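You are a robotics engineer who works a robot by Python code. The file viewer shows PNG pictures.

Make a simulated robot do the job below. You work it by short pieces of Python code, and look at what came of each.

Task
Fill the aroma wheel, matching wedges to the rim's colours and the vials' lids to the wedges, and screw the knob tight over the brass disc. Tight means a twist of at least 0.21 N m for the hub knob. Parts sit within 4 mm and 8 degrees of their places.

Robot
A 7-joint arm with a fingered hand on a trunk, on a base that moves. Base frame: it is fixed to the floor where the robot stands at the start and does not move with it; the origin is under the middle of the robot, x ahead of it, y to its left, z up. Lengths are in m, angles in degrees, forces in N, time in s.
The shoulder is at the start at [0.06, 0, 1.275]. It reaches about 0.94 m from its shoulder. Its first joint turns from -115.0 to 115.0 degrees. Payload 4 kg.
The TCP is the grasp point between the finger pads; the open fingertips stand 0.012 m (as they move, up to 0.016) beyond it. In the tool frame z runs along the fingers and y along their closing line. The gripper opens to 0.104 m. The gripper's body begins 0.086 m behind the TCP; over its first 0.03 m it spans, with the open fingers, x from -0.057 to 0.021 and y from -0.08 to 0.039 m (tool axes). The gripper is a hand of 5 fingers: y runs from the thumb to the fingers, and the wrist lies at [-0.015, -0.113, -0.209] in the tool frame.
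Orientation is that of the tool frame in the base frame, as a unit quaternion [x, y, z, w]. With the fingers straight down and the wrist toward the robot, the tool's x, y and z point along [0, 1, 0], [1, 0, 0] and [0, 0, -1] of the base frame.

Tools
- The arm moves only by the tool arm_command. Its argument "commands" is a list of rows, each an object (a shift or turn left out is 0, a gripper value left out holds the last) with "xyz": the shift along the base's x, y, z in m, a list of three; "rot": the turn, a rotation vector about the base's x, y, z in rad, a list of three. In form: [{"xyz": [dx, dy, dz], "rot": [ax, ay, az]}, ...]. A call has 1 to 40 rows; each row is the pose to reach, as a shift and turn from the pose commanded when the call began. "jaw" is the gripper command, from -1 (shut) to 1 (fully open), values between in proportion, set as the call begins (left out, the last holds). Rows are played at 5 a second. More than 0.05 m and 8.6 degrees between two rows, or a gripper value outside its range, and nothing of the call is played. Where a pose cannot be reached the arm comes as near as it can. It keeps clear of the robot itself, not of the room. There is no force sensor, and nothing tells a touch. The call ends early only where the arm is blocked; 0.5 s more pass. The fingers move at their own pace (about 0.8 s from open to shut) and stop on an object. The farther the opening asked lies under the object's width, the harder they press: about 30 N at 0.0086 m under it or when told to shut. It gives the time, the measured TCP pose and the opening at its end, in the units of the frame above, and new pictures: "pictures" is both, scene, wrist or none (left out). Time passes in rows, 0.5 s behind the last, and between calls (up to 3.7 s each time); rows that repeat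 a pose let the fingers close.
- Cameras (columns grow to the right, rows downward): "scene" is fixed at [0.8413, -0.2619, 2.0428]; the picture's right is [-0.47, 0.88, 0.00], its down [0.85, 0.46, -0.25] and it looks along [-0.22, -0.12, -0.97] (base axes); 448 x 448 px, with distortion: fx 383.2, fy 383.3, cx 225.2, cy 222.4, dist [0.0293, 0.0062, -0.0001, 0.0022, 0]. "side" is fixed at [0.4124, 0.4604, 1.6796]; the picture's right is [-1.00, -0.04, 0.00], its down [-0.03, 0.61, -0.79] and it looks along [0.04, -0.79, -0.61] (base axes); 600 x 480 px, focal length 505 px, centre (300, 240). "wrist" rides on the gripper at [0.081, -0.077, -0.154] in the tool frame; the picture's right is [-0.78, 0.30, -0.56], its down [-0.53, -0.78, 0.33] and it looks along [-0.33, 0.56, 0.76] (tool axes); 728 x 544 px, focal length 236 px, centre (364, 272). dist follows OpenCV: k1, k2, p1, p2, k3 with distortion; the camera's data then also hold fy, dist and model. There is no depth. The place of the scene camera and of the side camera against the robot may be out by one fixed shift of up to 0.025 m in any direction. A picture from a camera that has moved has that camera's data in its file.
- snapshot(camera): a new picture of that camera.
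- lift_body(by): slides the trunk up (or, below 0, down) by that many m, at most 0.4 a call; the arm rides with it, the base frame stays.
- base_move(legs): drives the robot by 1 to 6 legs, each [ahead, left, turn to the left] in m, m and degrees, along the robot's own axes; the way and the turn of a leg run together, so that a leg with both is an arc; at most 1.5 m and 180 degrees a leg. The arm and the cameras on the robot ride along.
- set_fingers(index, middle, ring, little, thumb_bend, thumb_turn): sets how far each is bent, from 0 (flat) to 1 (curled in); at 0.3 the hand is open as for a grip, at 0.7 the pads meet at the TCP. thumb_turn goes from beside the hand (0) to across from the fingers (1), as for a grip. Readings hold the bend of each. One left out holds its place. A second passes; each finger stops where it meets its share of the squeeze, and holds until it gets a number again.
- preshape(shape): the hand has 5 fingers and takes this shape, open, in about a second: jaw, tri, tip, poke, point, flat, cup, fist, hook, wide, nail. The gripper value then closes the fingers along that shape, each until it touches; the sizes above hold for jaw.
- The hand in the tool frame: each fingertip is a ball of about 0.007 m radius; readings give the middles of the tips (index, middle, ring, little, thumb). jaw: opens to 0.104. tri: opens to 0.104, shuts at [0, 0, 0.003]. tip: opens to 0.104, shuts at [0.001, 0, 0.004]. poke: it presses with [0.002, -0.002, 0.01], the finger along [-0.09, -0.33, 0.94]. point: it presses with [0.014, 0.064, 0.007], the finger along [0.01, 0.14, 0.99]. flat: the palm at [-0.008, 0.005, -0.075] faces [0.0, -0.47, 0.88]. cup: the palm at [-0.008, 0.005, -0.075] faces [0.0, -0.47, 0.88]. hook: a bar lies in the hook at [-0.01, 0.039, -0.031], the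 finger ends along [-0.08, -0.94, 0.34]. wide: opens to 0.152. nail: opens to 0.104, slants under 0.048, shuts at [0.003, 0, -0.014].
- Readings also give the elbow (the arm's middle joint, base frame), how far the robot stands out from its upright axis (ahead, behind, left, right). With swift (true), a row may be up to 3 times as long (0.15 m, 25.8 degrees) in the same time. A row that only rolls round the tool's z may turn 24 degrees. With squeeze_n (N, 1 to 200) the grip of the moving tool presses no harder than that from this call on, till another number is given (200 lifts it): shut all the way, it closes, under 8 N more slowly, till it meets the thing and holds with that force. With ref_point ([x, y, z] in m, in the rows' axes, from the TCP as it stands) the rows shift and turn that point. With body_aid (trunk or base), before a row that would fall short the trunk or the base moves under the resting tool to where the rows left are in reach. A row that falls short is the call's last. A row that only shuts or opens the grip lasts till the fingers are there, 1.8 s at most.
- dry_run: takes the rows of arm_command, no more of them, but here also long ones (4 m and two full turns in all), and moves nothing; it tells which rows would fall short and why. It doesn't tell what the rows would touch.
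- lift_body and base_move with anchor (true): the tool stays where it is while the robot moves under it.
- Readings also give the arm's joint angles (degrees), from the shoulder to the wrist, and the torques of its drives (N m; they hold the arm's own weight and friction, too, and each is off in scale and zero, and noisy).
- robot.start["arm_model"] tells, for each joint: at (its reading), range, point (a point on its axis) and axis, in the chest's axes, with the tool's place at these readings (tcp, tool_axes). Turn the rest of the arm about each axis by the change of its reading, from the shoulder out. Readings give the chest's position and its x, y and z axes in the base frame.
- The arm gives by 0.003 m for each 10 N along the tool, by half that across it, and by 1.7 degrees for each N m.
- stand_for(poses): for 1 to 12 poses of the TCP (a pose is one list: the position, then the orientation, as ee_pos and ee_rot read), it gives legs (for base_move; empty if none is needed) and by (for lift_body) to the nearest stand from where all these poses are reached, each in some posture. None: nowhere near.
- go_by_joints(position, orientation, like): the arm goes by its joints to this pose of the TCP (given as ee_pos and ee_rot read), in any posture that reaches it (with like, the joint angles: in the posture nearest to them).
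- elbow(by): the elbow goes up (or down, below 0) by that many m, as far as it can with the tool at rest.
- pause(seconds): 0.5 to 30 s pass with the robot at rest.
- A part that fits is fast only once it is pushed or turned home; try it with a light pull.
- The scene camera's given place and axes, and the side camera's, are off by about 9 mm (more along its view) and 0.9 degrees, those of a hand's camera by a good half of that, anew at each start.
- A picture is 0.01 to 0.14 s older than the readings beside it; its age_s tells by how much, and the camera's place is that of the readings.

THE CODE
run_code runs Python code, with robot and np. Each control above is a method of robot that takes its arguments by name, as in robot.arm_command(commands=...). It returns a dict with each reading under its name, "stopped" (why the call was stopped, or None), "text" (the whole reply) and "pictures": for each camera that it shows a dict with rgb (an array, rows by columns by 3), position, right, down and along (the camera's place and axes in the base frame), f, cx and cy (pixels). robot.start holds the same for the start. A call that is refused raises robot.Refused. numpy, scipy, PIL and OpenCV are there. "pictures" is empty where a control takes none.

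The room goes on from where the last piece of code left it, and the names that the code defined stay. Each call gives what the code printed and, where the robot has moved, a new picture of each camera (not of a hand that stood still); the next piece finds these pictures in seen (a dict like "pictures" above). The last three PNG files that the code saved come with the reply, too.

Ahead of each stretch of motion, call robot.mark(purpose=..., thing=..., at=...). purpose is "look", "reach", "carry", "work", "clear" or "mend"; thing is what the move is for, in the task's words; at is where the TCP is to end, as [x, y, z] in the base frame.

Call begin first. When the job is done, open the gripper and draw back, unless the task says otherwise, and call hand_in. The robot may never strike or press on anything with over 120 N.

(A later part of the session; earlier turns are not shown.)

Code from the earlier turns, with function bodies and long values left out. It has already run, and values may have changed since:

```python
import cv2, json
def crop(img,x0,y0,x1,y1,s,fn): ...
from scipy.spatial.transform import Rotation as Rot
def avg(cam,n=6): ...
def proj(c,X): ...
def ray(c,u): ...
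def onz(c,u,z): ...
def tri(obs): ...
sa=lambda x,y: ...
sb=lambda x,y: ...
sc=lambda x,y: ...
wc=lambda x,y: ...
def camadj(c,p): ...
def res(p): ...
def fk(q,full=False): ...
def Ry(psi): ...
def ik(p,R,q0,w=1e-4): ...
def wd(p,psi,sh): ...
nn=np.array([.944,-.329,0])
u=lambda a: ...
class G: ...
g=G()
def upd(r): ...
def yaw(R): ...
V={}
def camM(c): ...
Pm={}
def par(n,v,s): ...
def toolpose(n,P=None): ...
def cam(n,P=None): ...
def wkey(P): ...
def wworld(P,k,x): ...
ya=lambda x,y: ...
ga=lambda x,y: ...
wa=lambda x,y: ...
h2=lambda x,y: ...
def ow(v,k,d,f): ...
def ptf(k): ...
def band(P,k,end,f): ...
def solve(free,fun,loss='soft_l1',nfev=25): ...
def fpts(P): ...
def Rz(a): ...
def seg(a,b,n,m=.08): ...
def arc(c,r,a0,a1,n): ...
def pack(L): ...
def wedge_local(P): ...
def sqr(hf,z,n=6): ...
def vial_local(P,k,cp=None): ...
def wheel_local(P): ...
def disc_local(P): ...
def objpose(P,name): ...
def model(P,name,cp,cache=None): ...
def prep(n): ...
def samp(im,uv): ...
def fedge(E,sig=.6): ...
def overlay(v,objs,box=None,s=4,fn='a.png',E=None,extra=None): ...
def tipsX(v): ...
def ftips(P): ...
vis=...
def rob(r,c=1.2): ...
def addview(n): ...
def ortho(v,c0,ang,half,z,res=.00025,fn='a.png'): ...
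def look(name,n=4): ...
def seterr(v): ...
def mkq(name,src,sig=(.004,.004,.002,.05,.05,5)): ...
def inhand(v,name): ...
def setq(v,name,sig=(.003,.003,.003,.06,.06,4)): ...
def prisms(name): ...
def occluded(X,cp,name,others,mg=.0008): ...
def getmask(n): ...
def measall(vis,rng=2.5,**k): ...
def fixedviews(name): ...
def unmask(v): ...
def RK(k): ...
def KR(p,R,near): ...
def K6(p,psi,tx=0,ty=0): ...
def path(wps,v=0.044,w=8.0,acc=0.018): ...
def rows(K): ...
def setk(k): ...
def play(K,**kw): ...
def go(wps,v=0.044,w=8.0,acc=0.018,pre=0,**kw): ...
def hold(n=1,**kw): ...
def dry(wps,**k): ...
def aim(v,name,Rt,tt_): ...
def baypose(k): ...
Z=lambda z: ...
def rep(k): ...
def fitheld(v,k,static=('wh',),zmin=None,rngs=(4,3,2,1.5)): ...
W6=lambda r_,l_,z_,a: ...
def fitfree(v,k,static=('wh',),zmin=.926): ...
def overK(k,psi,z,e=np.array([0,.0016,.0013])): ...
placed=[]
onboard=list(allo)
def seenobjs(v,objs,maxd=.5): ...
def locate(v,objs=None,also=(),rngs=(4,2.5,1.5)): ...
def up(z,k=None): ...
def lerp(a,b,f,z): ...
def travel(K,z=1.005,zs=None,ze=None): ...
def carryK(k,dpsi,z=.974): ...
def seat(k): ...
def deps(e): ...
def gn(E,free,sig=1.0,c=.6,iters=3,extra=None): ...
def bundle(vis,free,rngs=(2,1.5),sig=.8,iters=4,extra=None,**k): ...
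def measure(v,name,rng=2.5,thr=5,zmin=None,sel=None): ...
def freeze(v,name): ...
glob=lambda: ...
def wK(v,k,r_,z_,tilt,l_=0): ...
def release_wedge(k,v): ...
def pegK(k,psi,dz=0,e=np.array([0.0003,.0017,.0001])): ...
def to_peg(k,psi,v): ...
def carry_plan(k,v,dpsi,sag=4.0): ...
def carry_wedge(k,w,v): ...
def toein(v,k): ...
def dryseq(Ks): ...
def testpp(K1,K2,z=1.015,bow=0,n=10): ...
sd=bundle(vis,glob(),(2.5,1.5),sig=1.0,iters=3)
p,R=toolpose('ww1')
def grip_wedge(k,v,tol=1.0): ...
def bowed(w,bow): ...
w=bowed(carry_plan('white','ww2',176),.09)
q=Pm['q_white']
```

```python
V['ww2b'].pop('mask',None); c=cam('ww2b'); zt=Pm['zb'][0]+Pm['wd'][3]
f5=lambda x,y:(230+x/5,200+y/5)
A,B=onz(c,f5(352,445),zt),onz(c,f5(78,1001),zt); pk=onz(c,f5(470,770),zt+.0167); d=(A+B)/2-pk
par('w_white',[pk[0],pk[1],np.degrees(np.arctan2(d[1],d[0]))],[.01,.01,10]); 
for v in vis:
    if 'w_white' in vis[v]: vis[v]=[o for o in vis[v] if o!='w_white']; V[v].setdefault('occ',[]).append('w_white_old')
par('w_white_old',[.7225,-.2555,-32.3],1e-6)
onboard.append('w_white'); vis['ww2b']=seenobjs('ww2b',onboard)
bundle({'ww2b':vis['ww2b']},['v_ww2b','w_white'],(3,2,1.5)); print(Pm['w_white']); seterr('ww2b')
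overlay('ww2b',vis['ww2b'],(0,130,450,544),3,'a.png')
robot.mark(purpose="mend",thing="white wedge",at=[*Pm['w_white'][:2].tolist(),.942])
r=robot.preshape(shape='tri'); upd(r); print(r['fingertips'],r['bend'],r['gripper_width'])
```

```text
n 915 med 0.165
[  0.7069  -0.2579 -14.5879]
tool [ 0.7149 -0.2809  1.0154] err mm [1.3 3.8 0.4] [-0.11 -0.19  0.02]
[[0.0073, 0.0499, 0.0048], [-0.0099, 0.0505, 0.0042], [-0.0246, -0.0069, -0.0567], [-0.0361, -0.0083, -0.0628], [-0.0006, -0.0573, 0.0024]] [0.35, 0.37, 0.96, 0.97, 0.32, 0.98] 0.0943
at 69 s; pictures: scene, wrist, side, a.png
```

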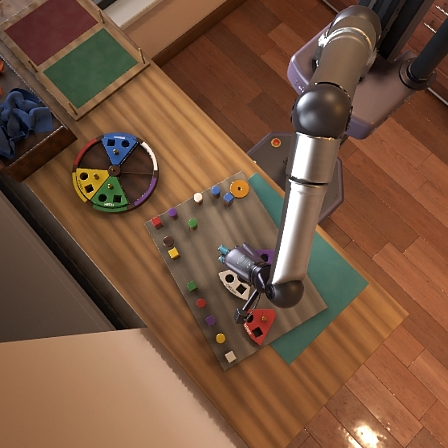

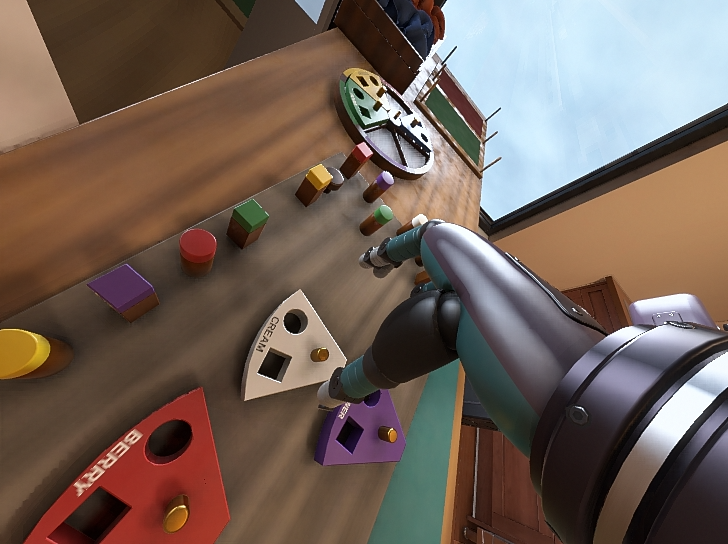

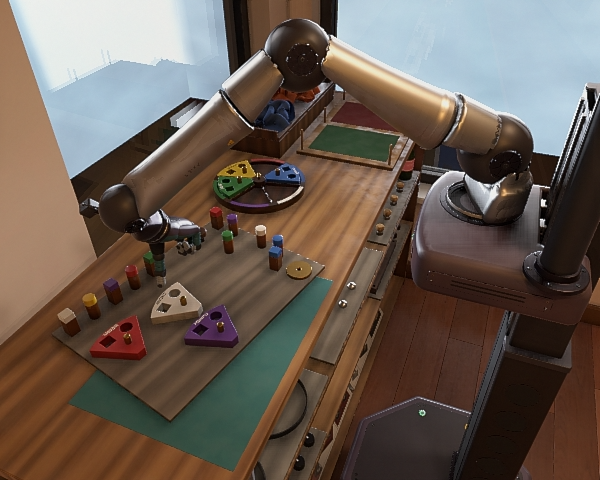

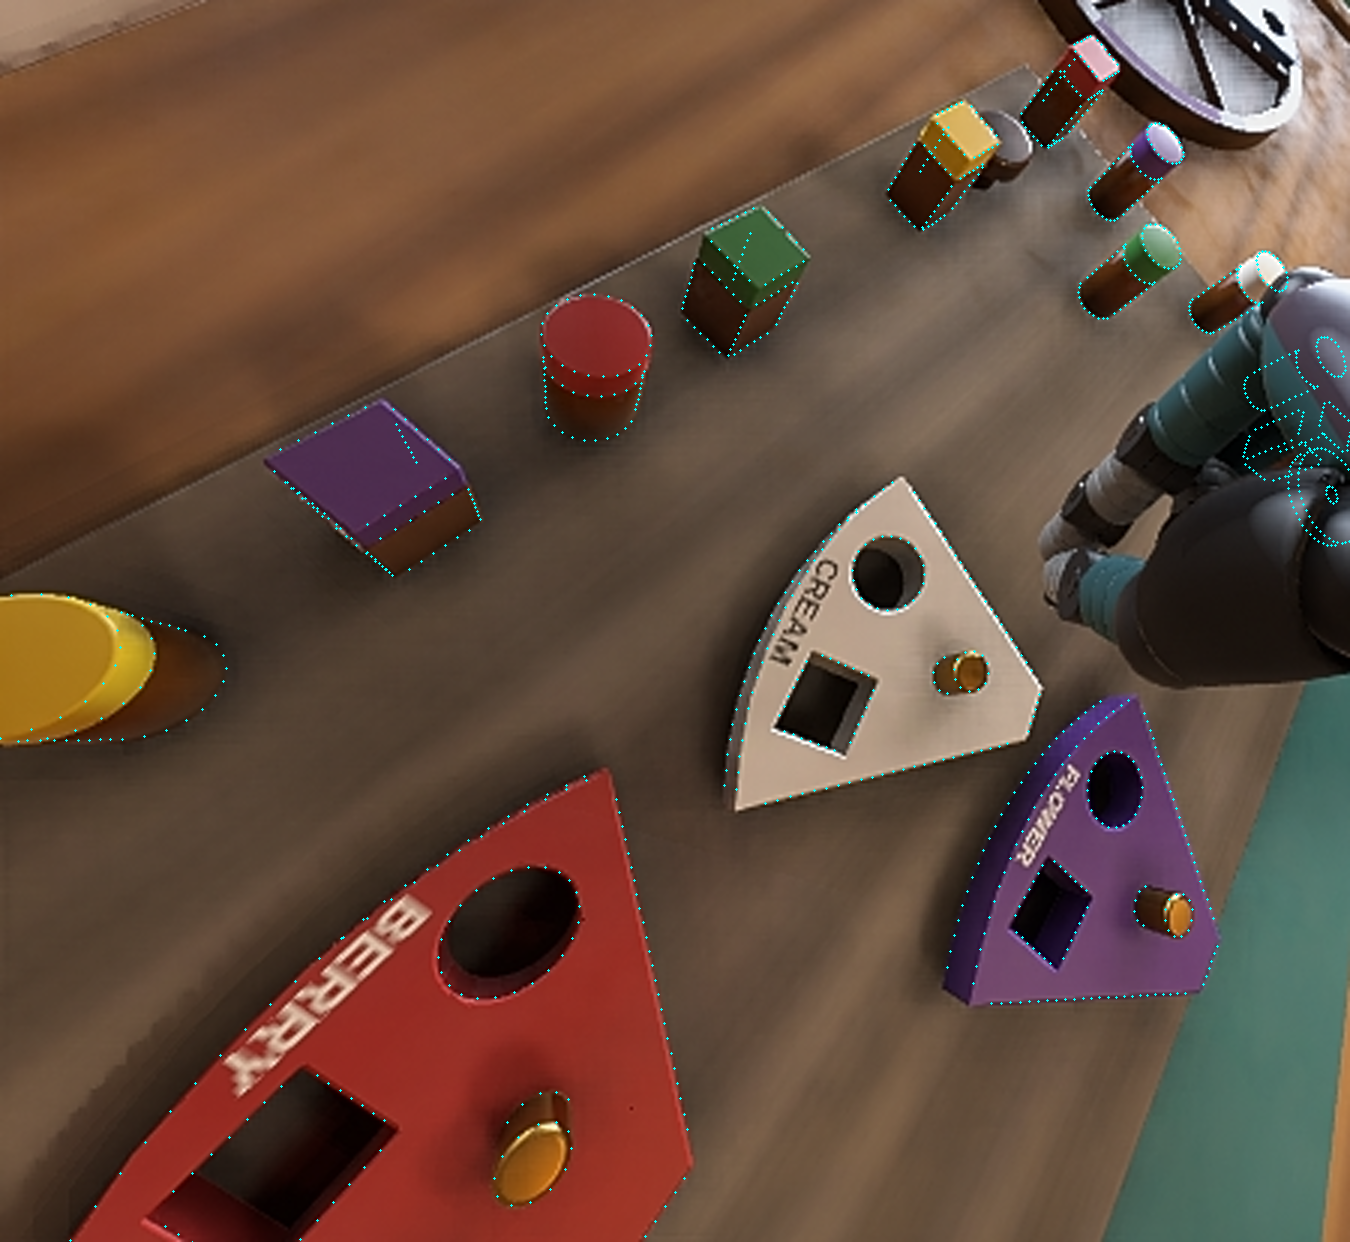

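```python
K=pegK('white',-95); K[:3]+=Ry(-95)@[.0018,0,0]+np.array([0,0,-.0006])
w=[up(K[2]+.035,K),K]
if dry(w): r=go(w,jaw=-0.45,acc=.012)
print(r['fingertips'])
L=locate('ww4'); p,R=toolpose('ww4'); g.off=R.T@(np.r_[Pm['w_white'][:2],Pm['zb']+Pm['wd'][3]+.013]-p)*1e3; print('peg in tool',g.off)
overlay('ww4',L,(260,220,440,400),6,'a.png',extra=tipsX('ww4'))
```

```text
every row is in reach

t 71.1 p [ 0.7097 -0.2594  0.9427] err mm [1.9 1.3 1.6] rot [ 0.23  0.1  -0.16] w 0.0268 q [-24.8  69.5  14.1  67.  127.4 -69.5 -41.6]
[[0.008, 0.0212, 0.0046], [-0.0089, 0.0207, 0.0037], [-0.025, -0.0069, -0.055], [-0.0362, -0.0083, -0.0622], [0.0004, -0.0221, 0.0032]]
n 876 med 0.179
tool [ 0.7078 -0.2596  0.942 ] err mm [0.1 1.1 0.8] [ 0.16  0.15 -0.04]
dv [ 0.7113 -0.1212 -0.5982]
peg in tool [-1.0439 -1.6607  0.1308]
at 71 s; pictures: scene, wrist, side, a.png
```

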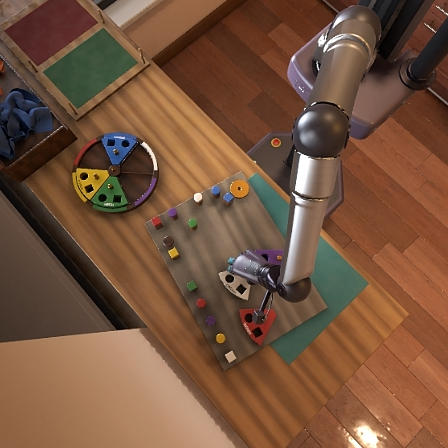

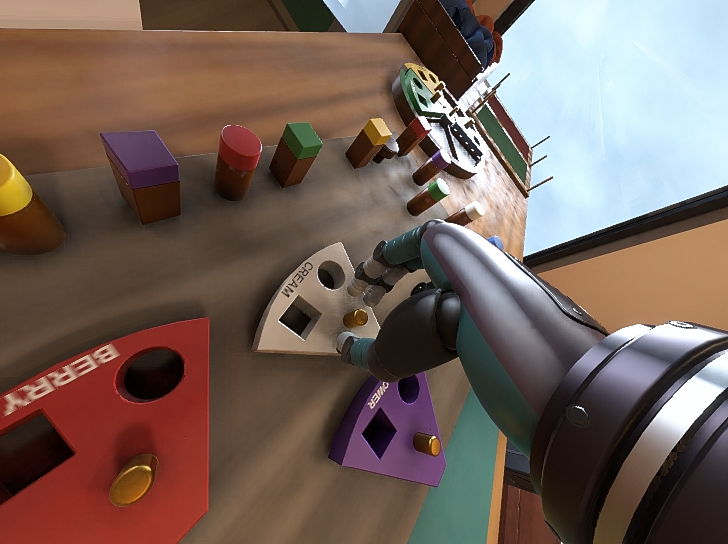

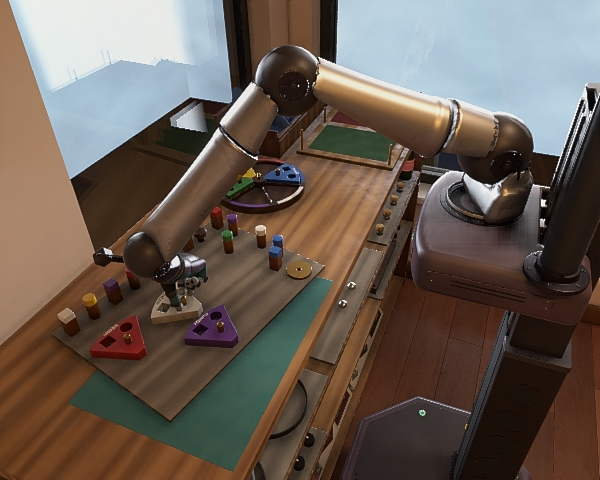

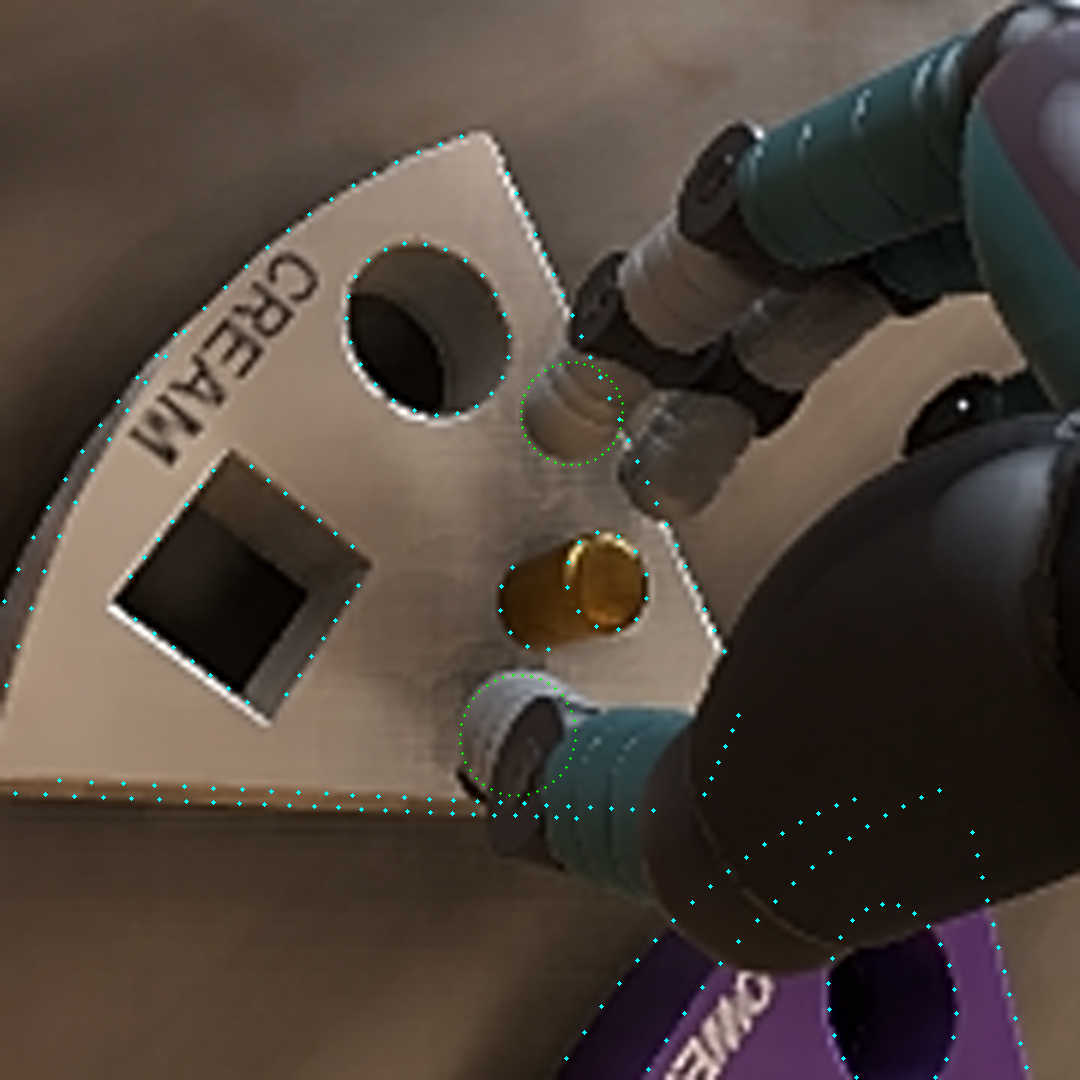

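```python
r=hold(1,jaw=-1,squeeze_n=15); print(r['fingertips'],r['bend'])
def trimask(v):
    m=getmask(v); cv2.line(m,(358,292),(380,258),0,22)
k='white';v='ww5'
mkq('q_'+k,'w_'+k,sig=(.004,.004,.001,.03,.03,10)); onboard.remove('w_'+k); look(v); trimask(v)
bundle({v:['q_'+k]+seenobjs(v,onboard)},['v_'+v,'q_'+k],(4,3,2,1.5)); seterr(v); print(Pm['q_'+k],inhand(v,'q_'+k))
overlay(v,['q_white'],(260,220,440,400),6,'a.png',extra=tipsX(v))
```

```text
t 72.7 p [ 0.7095 -0.2595  0.9426] err mm [1.7 1.2 1.5] rot [ 0.24  0.22 -0.16] w 0.0046 q [-24.8  69.5  14.1  67.  127.4 -69.5 -41.7]
[[0.0084, 0.0056, 0.0031], [-0.008, 0.01, 0.0039], [-0.0248, -0.0074, -0.0604], [-0.0363, -0.0079, -0.0668], [0.0011, -0.0098, 0.0028]] [0.7, 0.68, 0.99, 1.0, 0.67, 1.0]
n 864 med 0.181
tool [ 0.7076 -0.2599  0.9418] err mm [-0.2  0.8  0.6] [ 0.14  0.19 -0.05]
[  0.7073  -0.2605   0.9099   0.0187  -0.0219 -15.1065] [-0.0001  0.0007  0.0318]
at 73 s; pictures: scene, wrist, side, a.png
```

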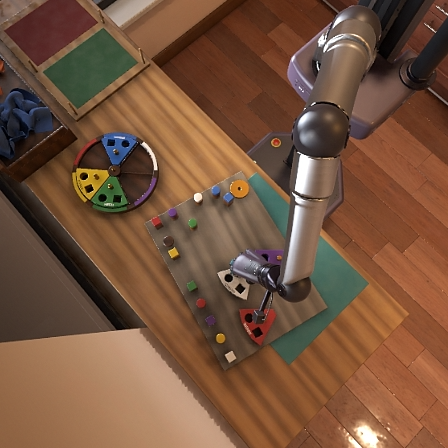

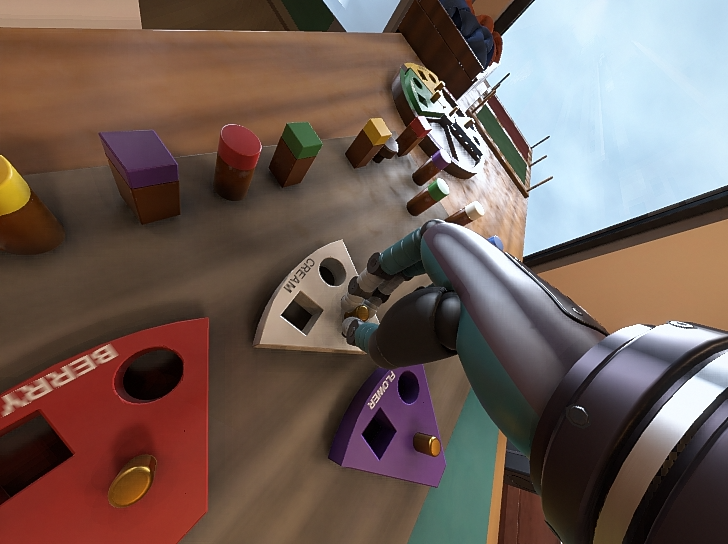

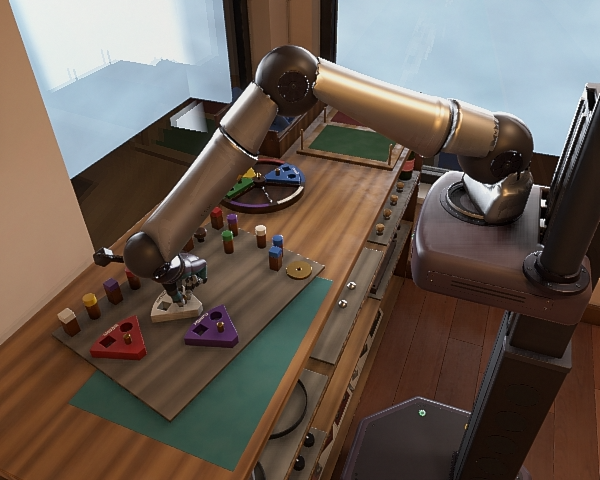

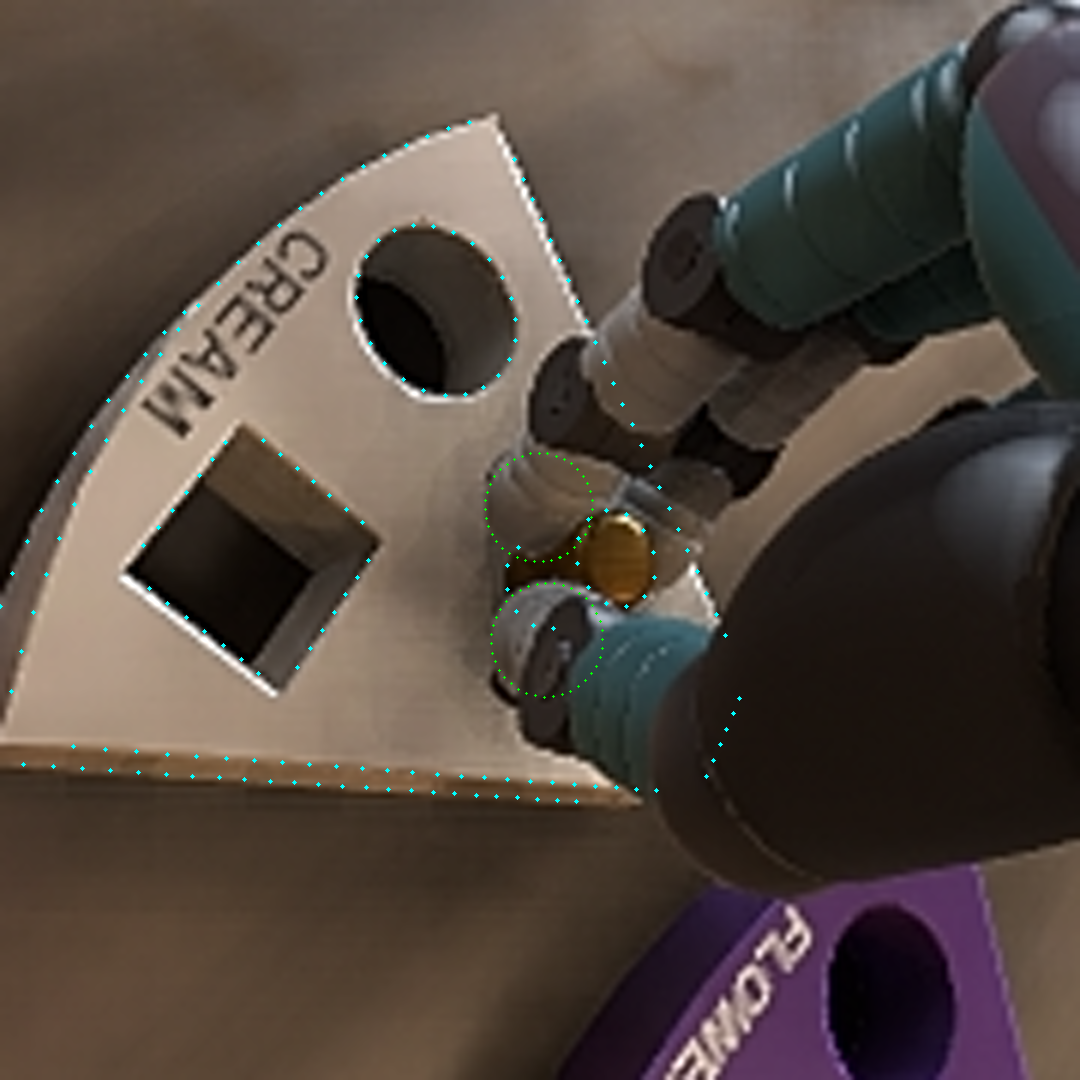

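```python
_unmask=unmask
def unmask(v):
    if g.r['shape']=='tri': trimask(v)
    else: _unmask(v)
robot.mark(purpose="carry",thing="white wedge",at=[.563,-.715,.947])
r=go([g.k+Z(.015)],acc=.008); print(r['fingertips'])
fitheld('ww6','white',seenobjs('ww5',onboard),rngs=(8,6,4,3,2,1.5)); q=Pm['q_white']; print(q,np.degrees(Rz(q[5]).T@np.r_[q[3:5],0]))
overlay('ww6',['q_white'],(240,220,440,400),6,'a.png')
```

```text
t 73.9 p [ 0.7082 -0.2591  0.9563] err mm [0.4 1.6 0.2] rot [ 0.24  0.22 -0.16] w 0.0042 q [-24.5  67.8  14.7  67.8 127.6 -70.5 -42.2]
[[0.0092, 0.0066, 0.0039], [-0.0097, 0.0094, 0.0039], [-0.0245, -0.0046, -0.0652], [-0.0369, -0.0059, -0.0699], [0.0008, -0.0093, 0.002]]
n 1162 med 0.199
tool [ 0.7077 -0.2594  0.9563] err mm [-0.1  1.3  0.2] [ 0.13  0.18 -0.05]
inhand [-2.1 -0.5 31.6] was [-0.1  0.7 31.8]
[  0.7056  -0.2586   0.9248   0.0785   0.0238 -20.9587] [3.7154 2.8806 0.    ]
at 74 s; pictures: scene, wrist, side, a.png
```

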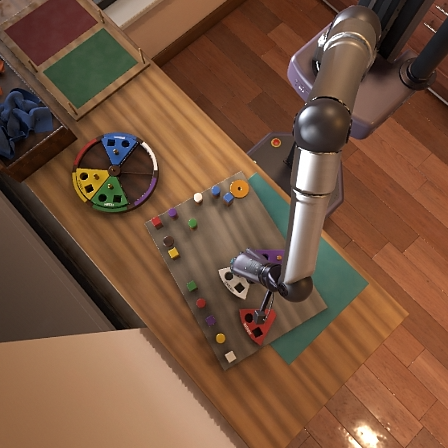

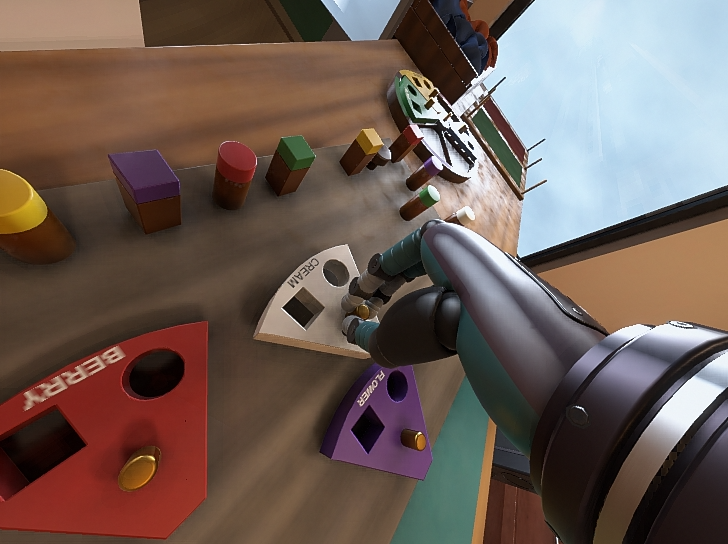

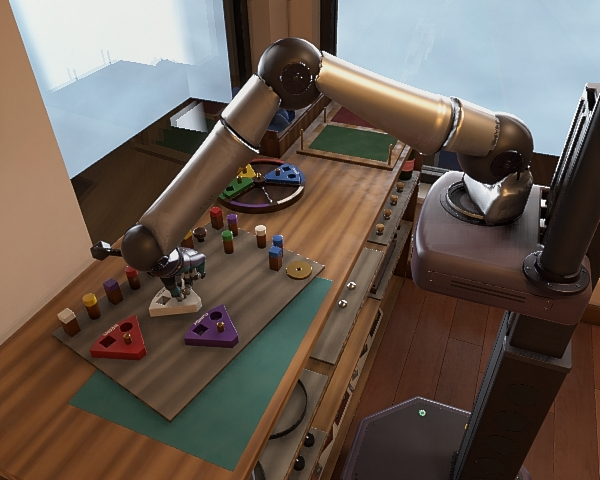

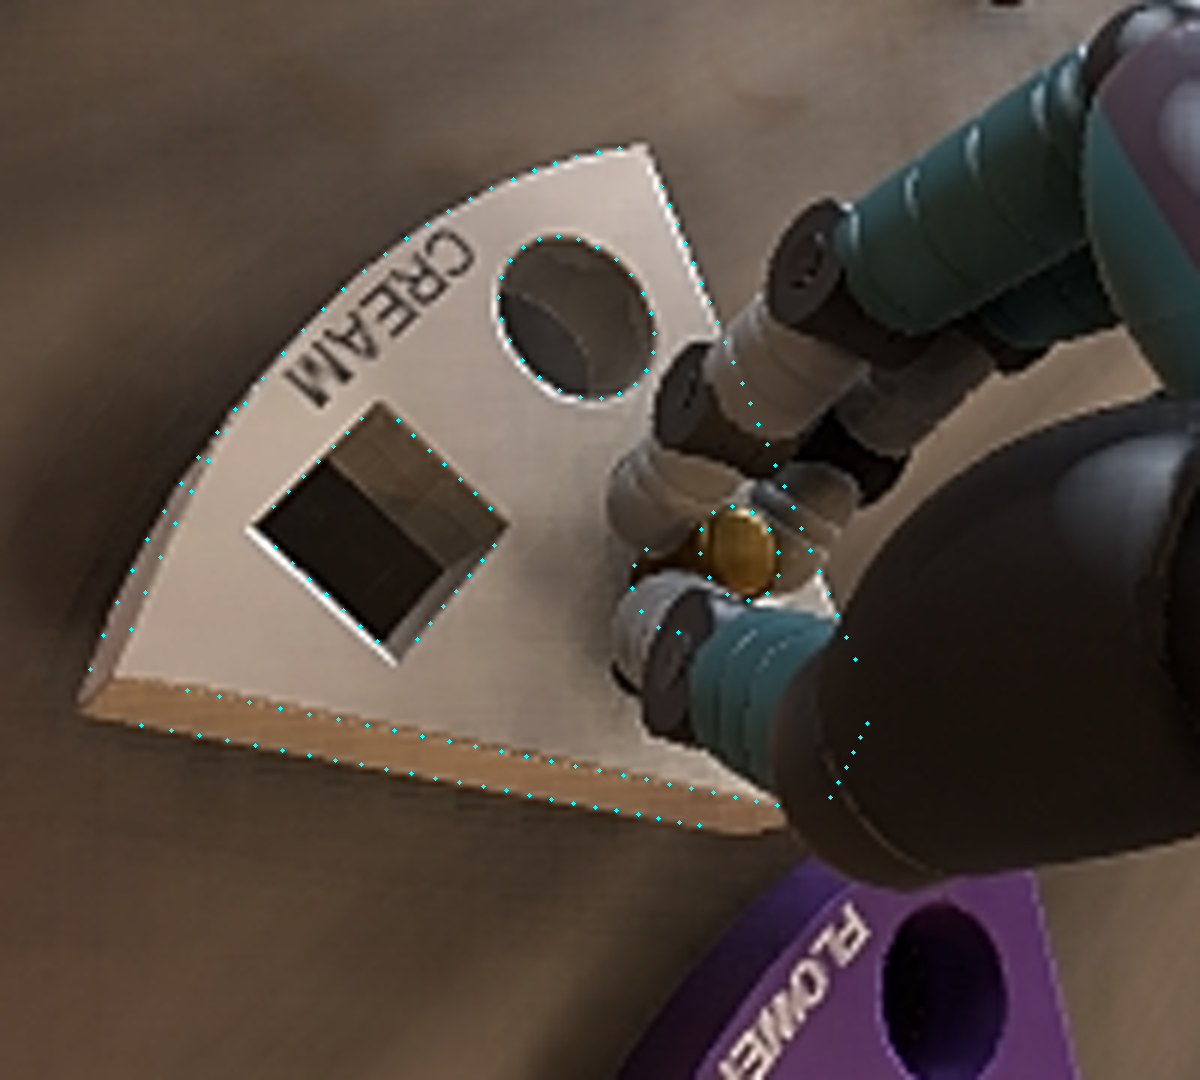

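```python
d=np.abs(seen['wrist']['rgb'].astype(int)-V['ww6']['rgb'])[240:360,250:340].mean(); print('change',d)
w=bowed(carry_plan('white','ww6',165,sag=0),.09); w[0][2]-=.012; w[-1][2]+=.002; print(w[-1],len(path(w)))
K=w[-1]; print(np.linalg.norm(K[:3]+RK(K)@[-.015,-.113,-.209]-[.149,-.284,1.275]))
Kf=wK('ww6','white',0,0,0); Kf[3]=K[3]
ok=dryseq(list(path(w))+[Kf])
if ok: carry_wedge('white',w,'ww7')
```

```text
change 2.2660802469135803
[ 0.5599 -0.7181  0.9712 69.579   6.772   2.9391] 25
0.7017540545484474
every row is in reach
t 79.5 p [ 0.56   -0.7184  0.9735] err mm [ 0.1 -0.3  2.3] rot [-0.09 -0.05 -0.24] w 0.0044 q [  37.4   98.3   64.6    2.3  -31.6  107.5 -119.2]
n 895 med 0.259
tool [ 0.5604 -0.7177  0.9718] err mm [0.6 0.4 0.6] [-0.11 -0.05 -0.3 ]
inhand [-2.8 -1.3 30.4] was [-2.1 -0.5 31.6]
off (radial,lateral,z) mm [ 0.7  2.2 27.9] tilt [ 3.  -1.1] yaw 4.59
at 80 s; pictures: scene, wrist, side, a.png
```

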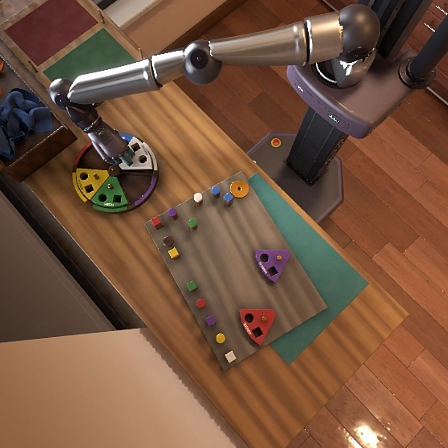

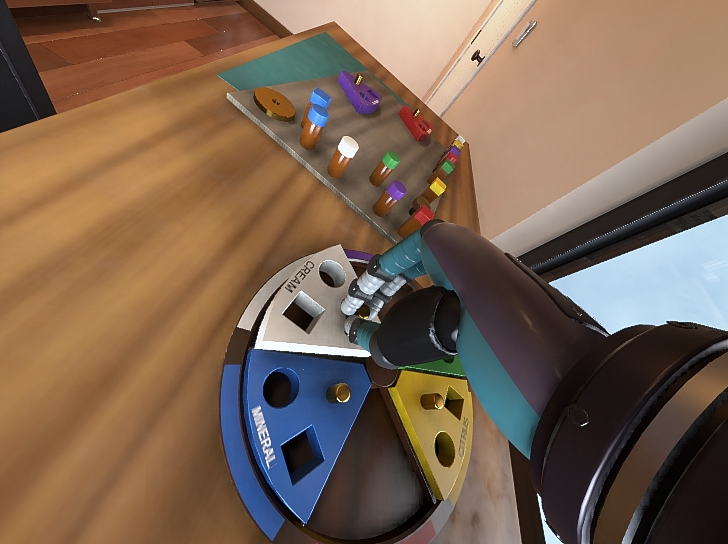

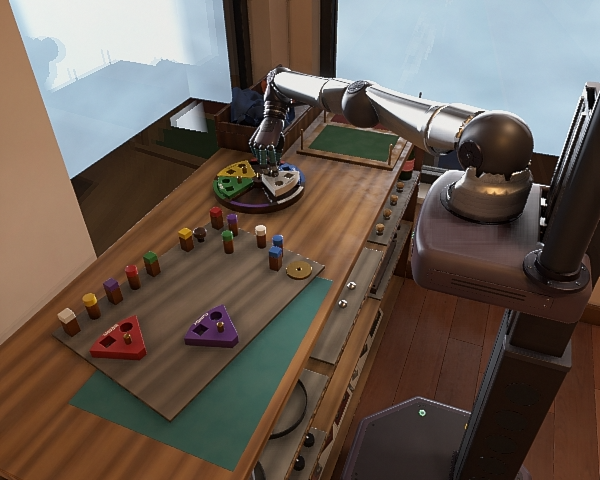

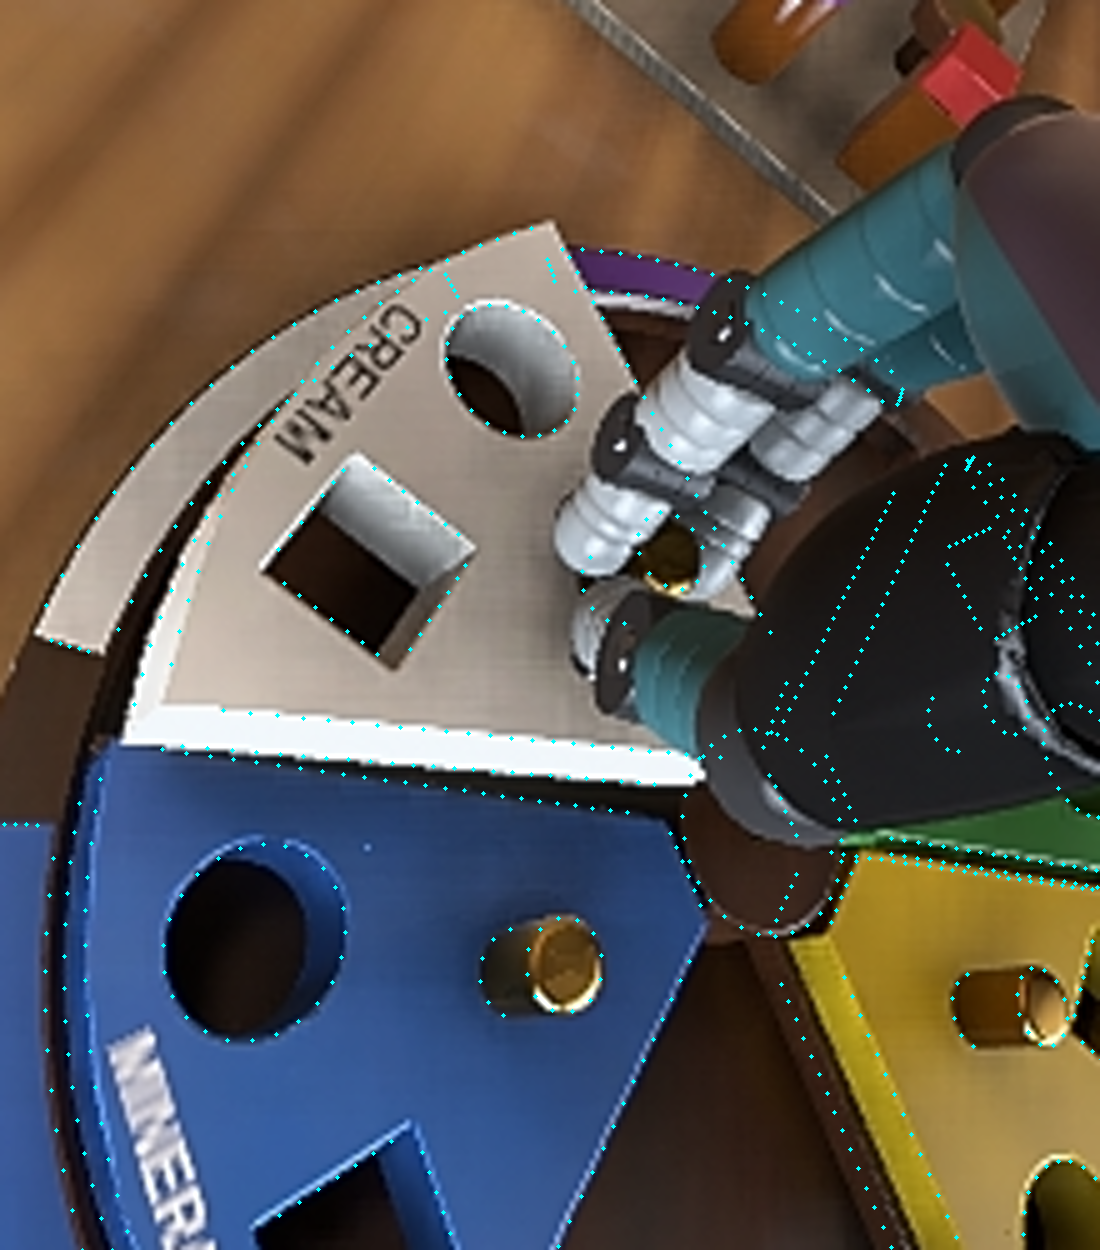

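```python
print(g.r['chest position'],g.r['trunk travel left (down, up)'],g.r['fingertips'])
fitheld('ww8','white',['wh']+placed); rep('white')
def toe(v,k,roll=0):
    def f(r_,z_,t_):
        Rt,tt_=baypose(k); return aim(v,'q_'+k,Rt@Rot.from_euler('xy',[roll,t_],degrees=True).as_matrix(),tt_+Rt@np.array([r_,0,z_])*1e-3)
    return [f(2.2,24,-3),f(2.2,16,-4),f(2.0,8.4,-4),f(-.3,6.6,-3.5),f(-.3,1.0,-.3)]
for roll in (0,1.5):
    w=toe('ww8','white',roll); print([np.linalg.norm(K[:3]+RK(K)@[-.015,-.113,-.209]-[.149,-.284,g.r['chest position'][2]]).round(4) for K in [g.k]+w],w[1]); dryseq(w)
```

```text
[0.0942, -0.2668, 1.2761] [-0.855, 0.135] [[0.0084, 0.0037, 0.0029], [-0.0097, 0.0094, 0.0039], [-0.0245, -0.0046, -0.0652], [-0.0369, -0.0059, -0.0699], [-0.0003, -0.009, 0.0024]]
n 896 med 0.262
tool [ 0.5604 -0.7177  0.9718] err mm [0.6 0.4 0.6] [-0.12 -0.05 -0.3 ]
inhand [-2.8 -1.3 30.3] was [-2.8 -1.3 30.4]
off (radial,lateral,z) mm [ 0.6  2.2 28. ] tilt [ 3.  -0.9] yaw 4.59
[np.float64(0.7019), np.float64(0.7046), np.float64(0.7097), np.float64(0.7114), np.float64(0.712), np.float64(0.7012)] [ 0.56   -0.7175  0.959  64.9364 11.0432  2.9024]
would fall short: row 1, 2, 3, 4 (row 1: joint 4 at its end (1 is at the shoulder); short by 0.003 m and 3.0 degrees; another posture of the arm reaches the last pose; with body_aid the robot looks for a place from which the rows are in reach)
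[np.float64(0.7019), np.float64(0.7022), np.float64(0.7074), np.float64(0.709), np.float64(0.7096), np.float64(0.6985)] [ 0.5605 -0.7169  0.959  64.9248  9.8351  3.7925]
would fall short: row 2, 3, 4 (row 2: joint 4 at its end (1 is at the shoulder); short by 0.008 m and 1.0 degrees; another posture of the arm reaches the last pose; with body_aid the robot looks for a place from which the rows are in reach)
at 80 s; pictures: scene, wrist, side
```

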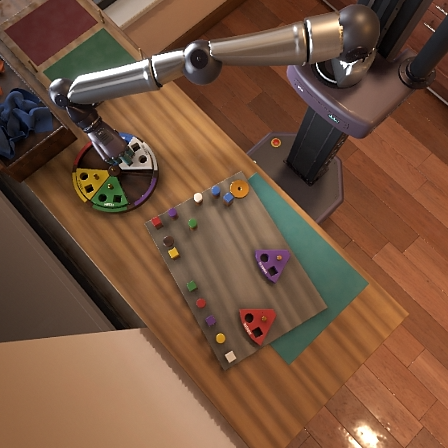

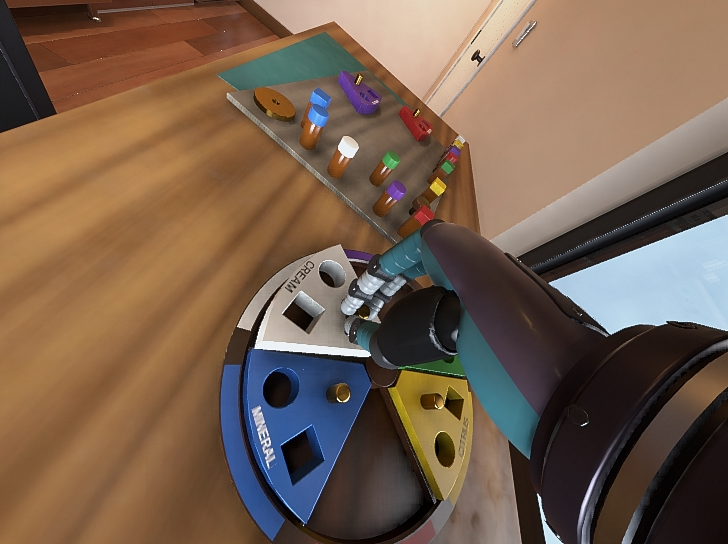

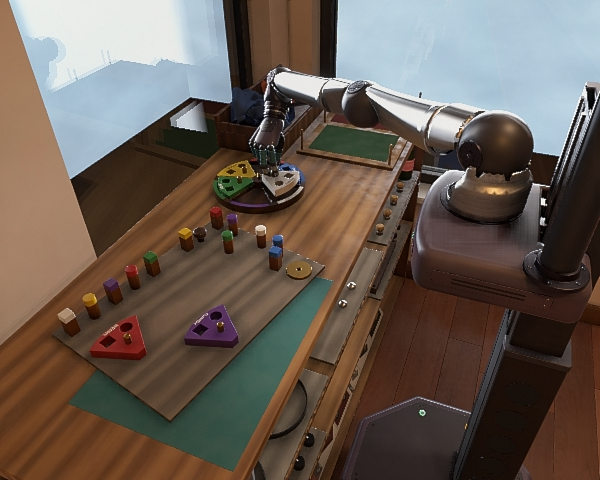

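```python
c=cam('ww8'); print('edge n',[round(onz(c,p_,.9055)@nn,4) for p_ in((0,133),(120,100),(200,80))], 'base n',np.r_[g.r['robot x, y, heading'][:2],0]@nn)
r=robot.base_move(legs=[[0.010,-0.04,0]],anchor=True); upd(r); print(r['text'])
fitheld('ww9','white',['wh']+placed,rngs=(6,4,3,2,1.5)); rep('white')
w=toe('ww9','white',0); dryseq(w)
overlay('ww9',['q_white','wh']+placed,(200,200,450,450),4,'a.png')
```

```text
edge n [np.float64(0.4835), np.float64(0.4906), np.float64(0.5011)] base n 0.1699308
time: 81.7
ee_pos: [0.5605, -0.7172, 0.9743]
ee_rot: [0.175, 0.982, 0.052, -0.036]
gripper_width: 0.0047
shape: tri
bend: [0.71, 0.68, 1.0, 1.0, 0.68, 1.0]
fingertips: [[0.0084, 0.0037, 0.0029], [-0.0093, 0.0104, 0.0036], [-0.0245, -0.0046, -0.0652], [-0.0369, -0.0059, -0.0699], [-0.0016, -0.0086, 0.0018]]
joint angles: [49.2, 91.7, 63.5, 33.7, -29.7, 92.8, -109.6]
joint torques: [-1.59, -24.71, 4.72, -3.26, 1.04, 0.73, -0.23]
elbow: [0.2743, -0.6473, 1.2634]
trunk travel left (down, up): [-0.855, 0.135]
robot x, y, heading: [0.0849, -0.3093, -18.7]
stands out: [0.664, 0.276, 0.276, 0.434]
chest position: [0.0902, -0.3053, 1.2742]
chest axes: [[0.9466, -0.3224, -0.0019], [0.3224, 0.9466, 0.0008], [0.0016, -0.0014, 1.0]]
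n 889 med 0.261
tool [ 0.5604 -0.7162  0.9719] err mm [0.5 1.9 0.7] [-0.12  0.12  0.24]
inhand [-2.4 -1.3 30.7] was [-2.8 -1.3 30.3]
off (radial,lateral,z) mm [ 2.1  1.1 27.7] tilt [ 4.1 -1.9] yaw 6.27
every row is in reach
at 82 s; pictures: scene, wrist, side, a.png
```

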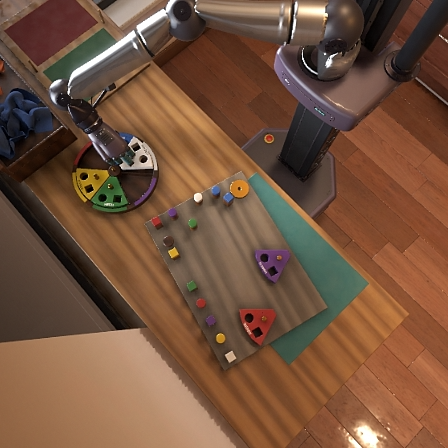

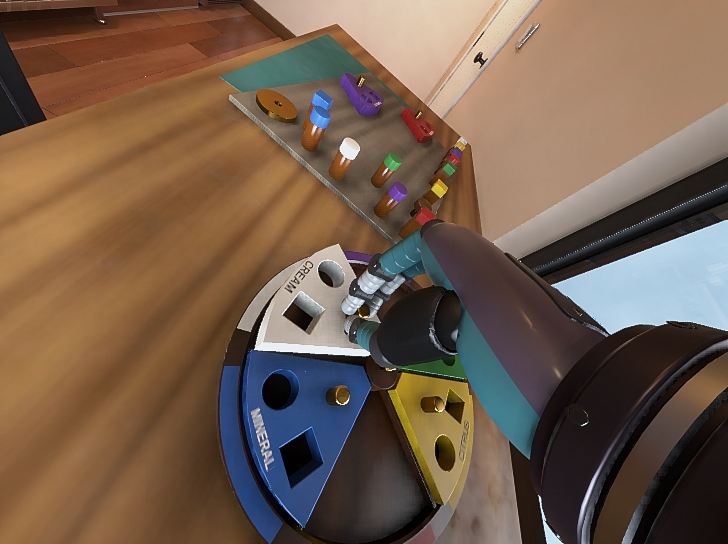

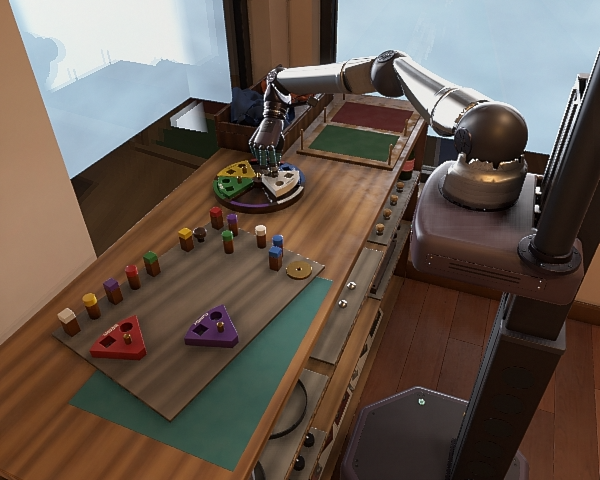

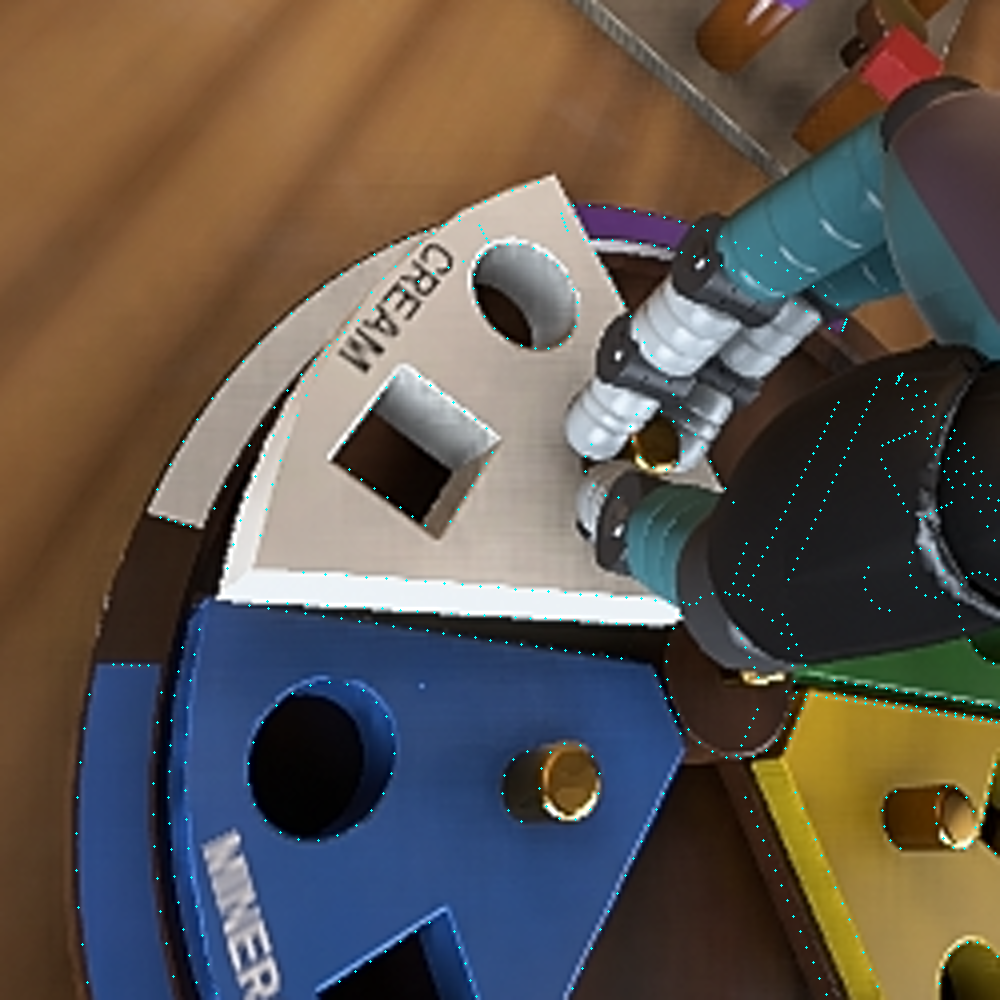

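```python
go(w[:2],acc=.008)
fitheld('ww10','white',['wh']+placed,rngs=(5,3,2,1.5)); rep('white')
overlay('ww10',['q_white','wh']+placed,(200,200,450,450),4,'a.png')
```

```text
t 84.3 p [ 0.561  -0.7161  0.9597] err mm [1.2 3.3 0.5] rot [-0.05 -0.03  0.21] w 0.0047 q [  50.7   94.2   64.4   32.6  -26.6   91.1 -106.9]
n 820 med 0.227
tool [ 0.5614 -0.7156  0.9591] err mm [ 1.6  3.7 -0.1] [-0.24 -0.14  0.29]
inhand [-2.  -2.4 30.7] was [-2.4 -1.3 30.7]
off (radial,lateral,z) mm [ 2.4 -1.  15.1] tilt [ 1.2 -3. ] yaw -4.38
at 84 s; pictures: scene, wrist, side, a.png
```

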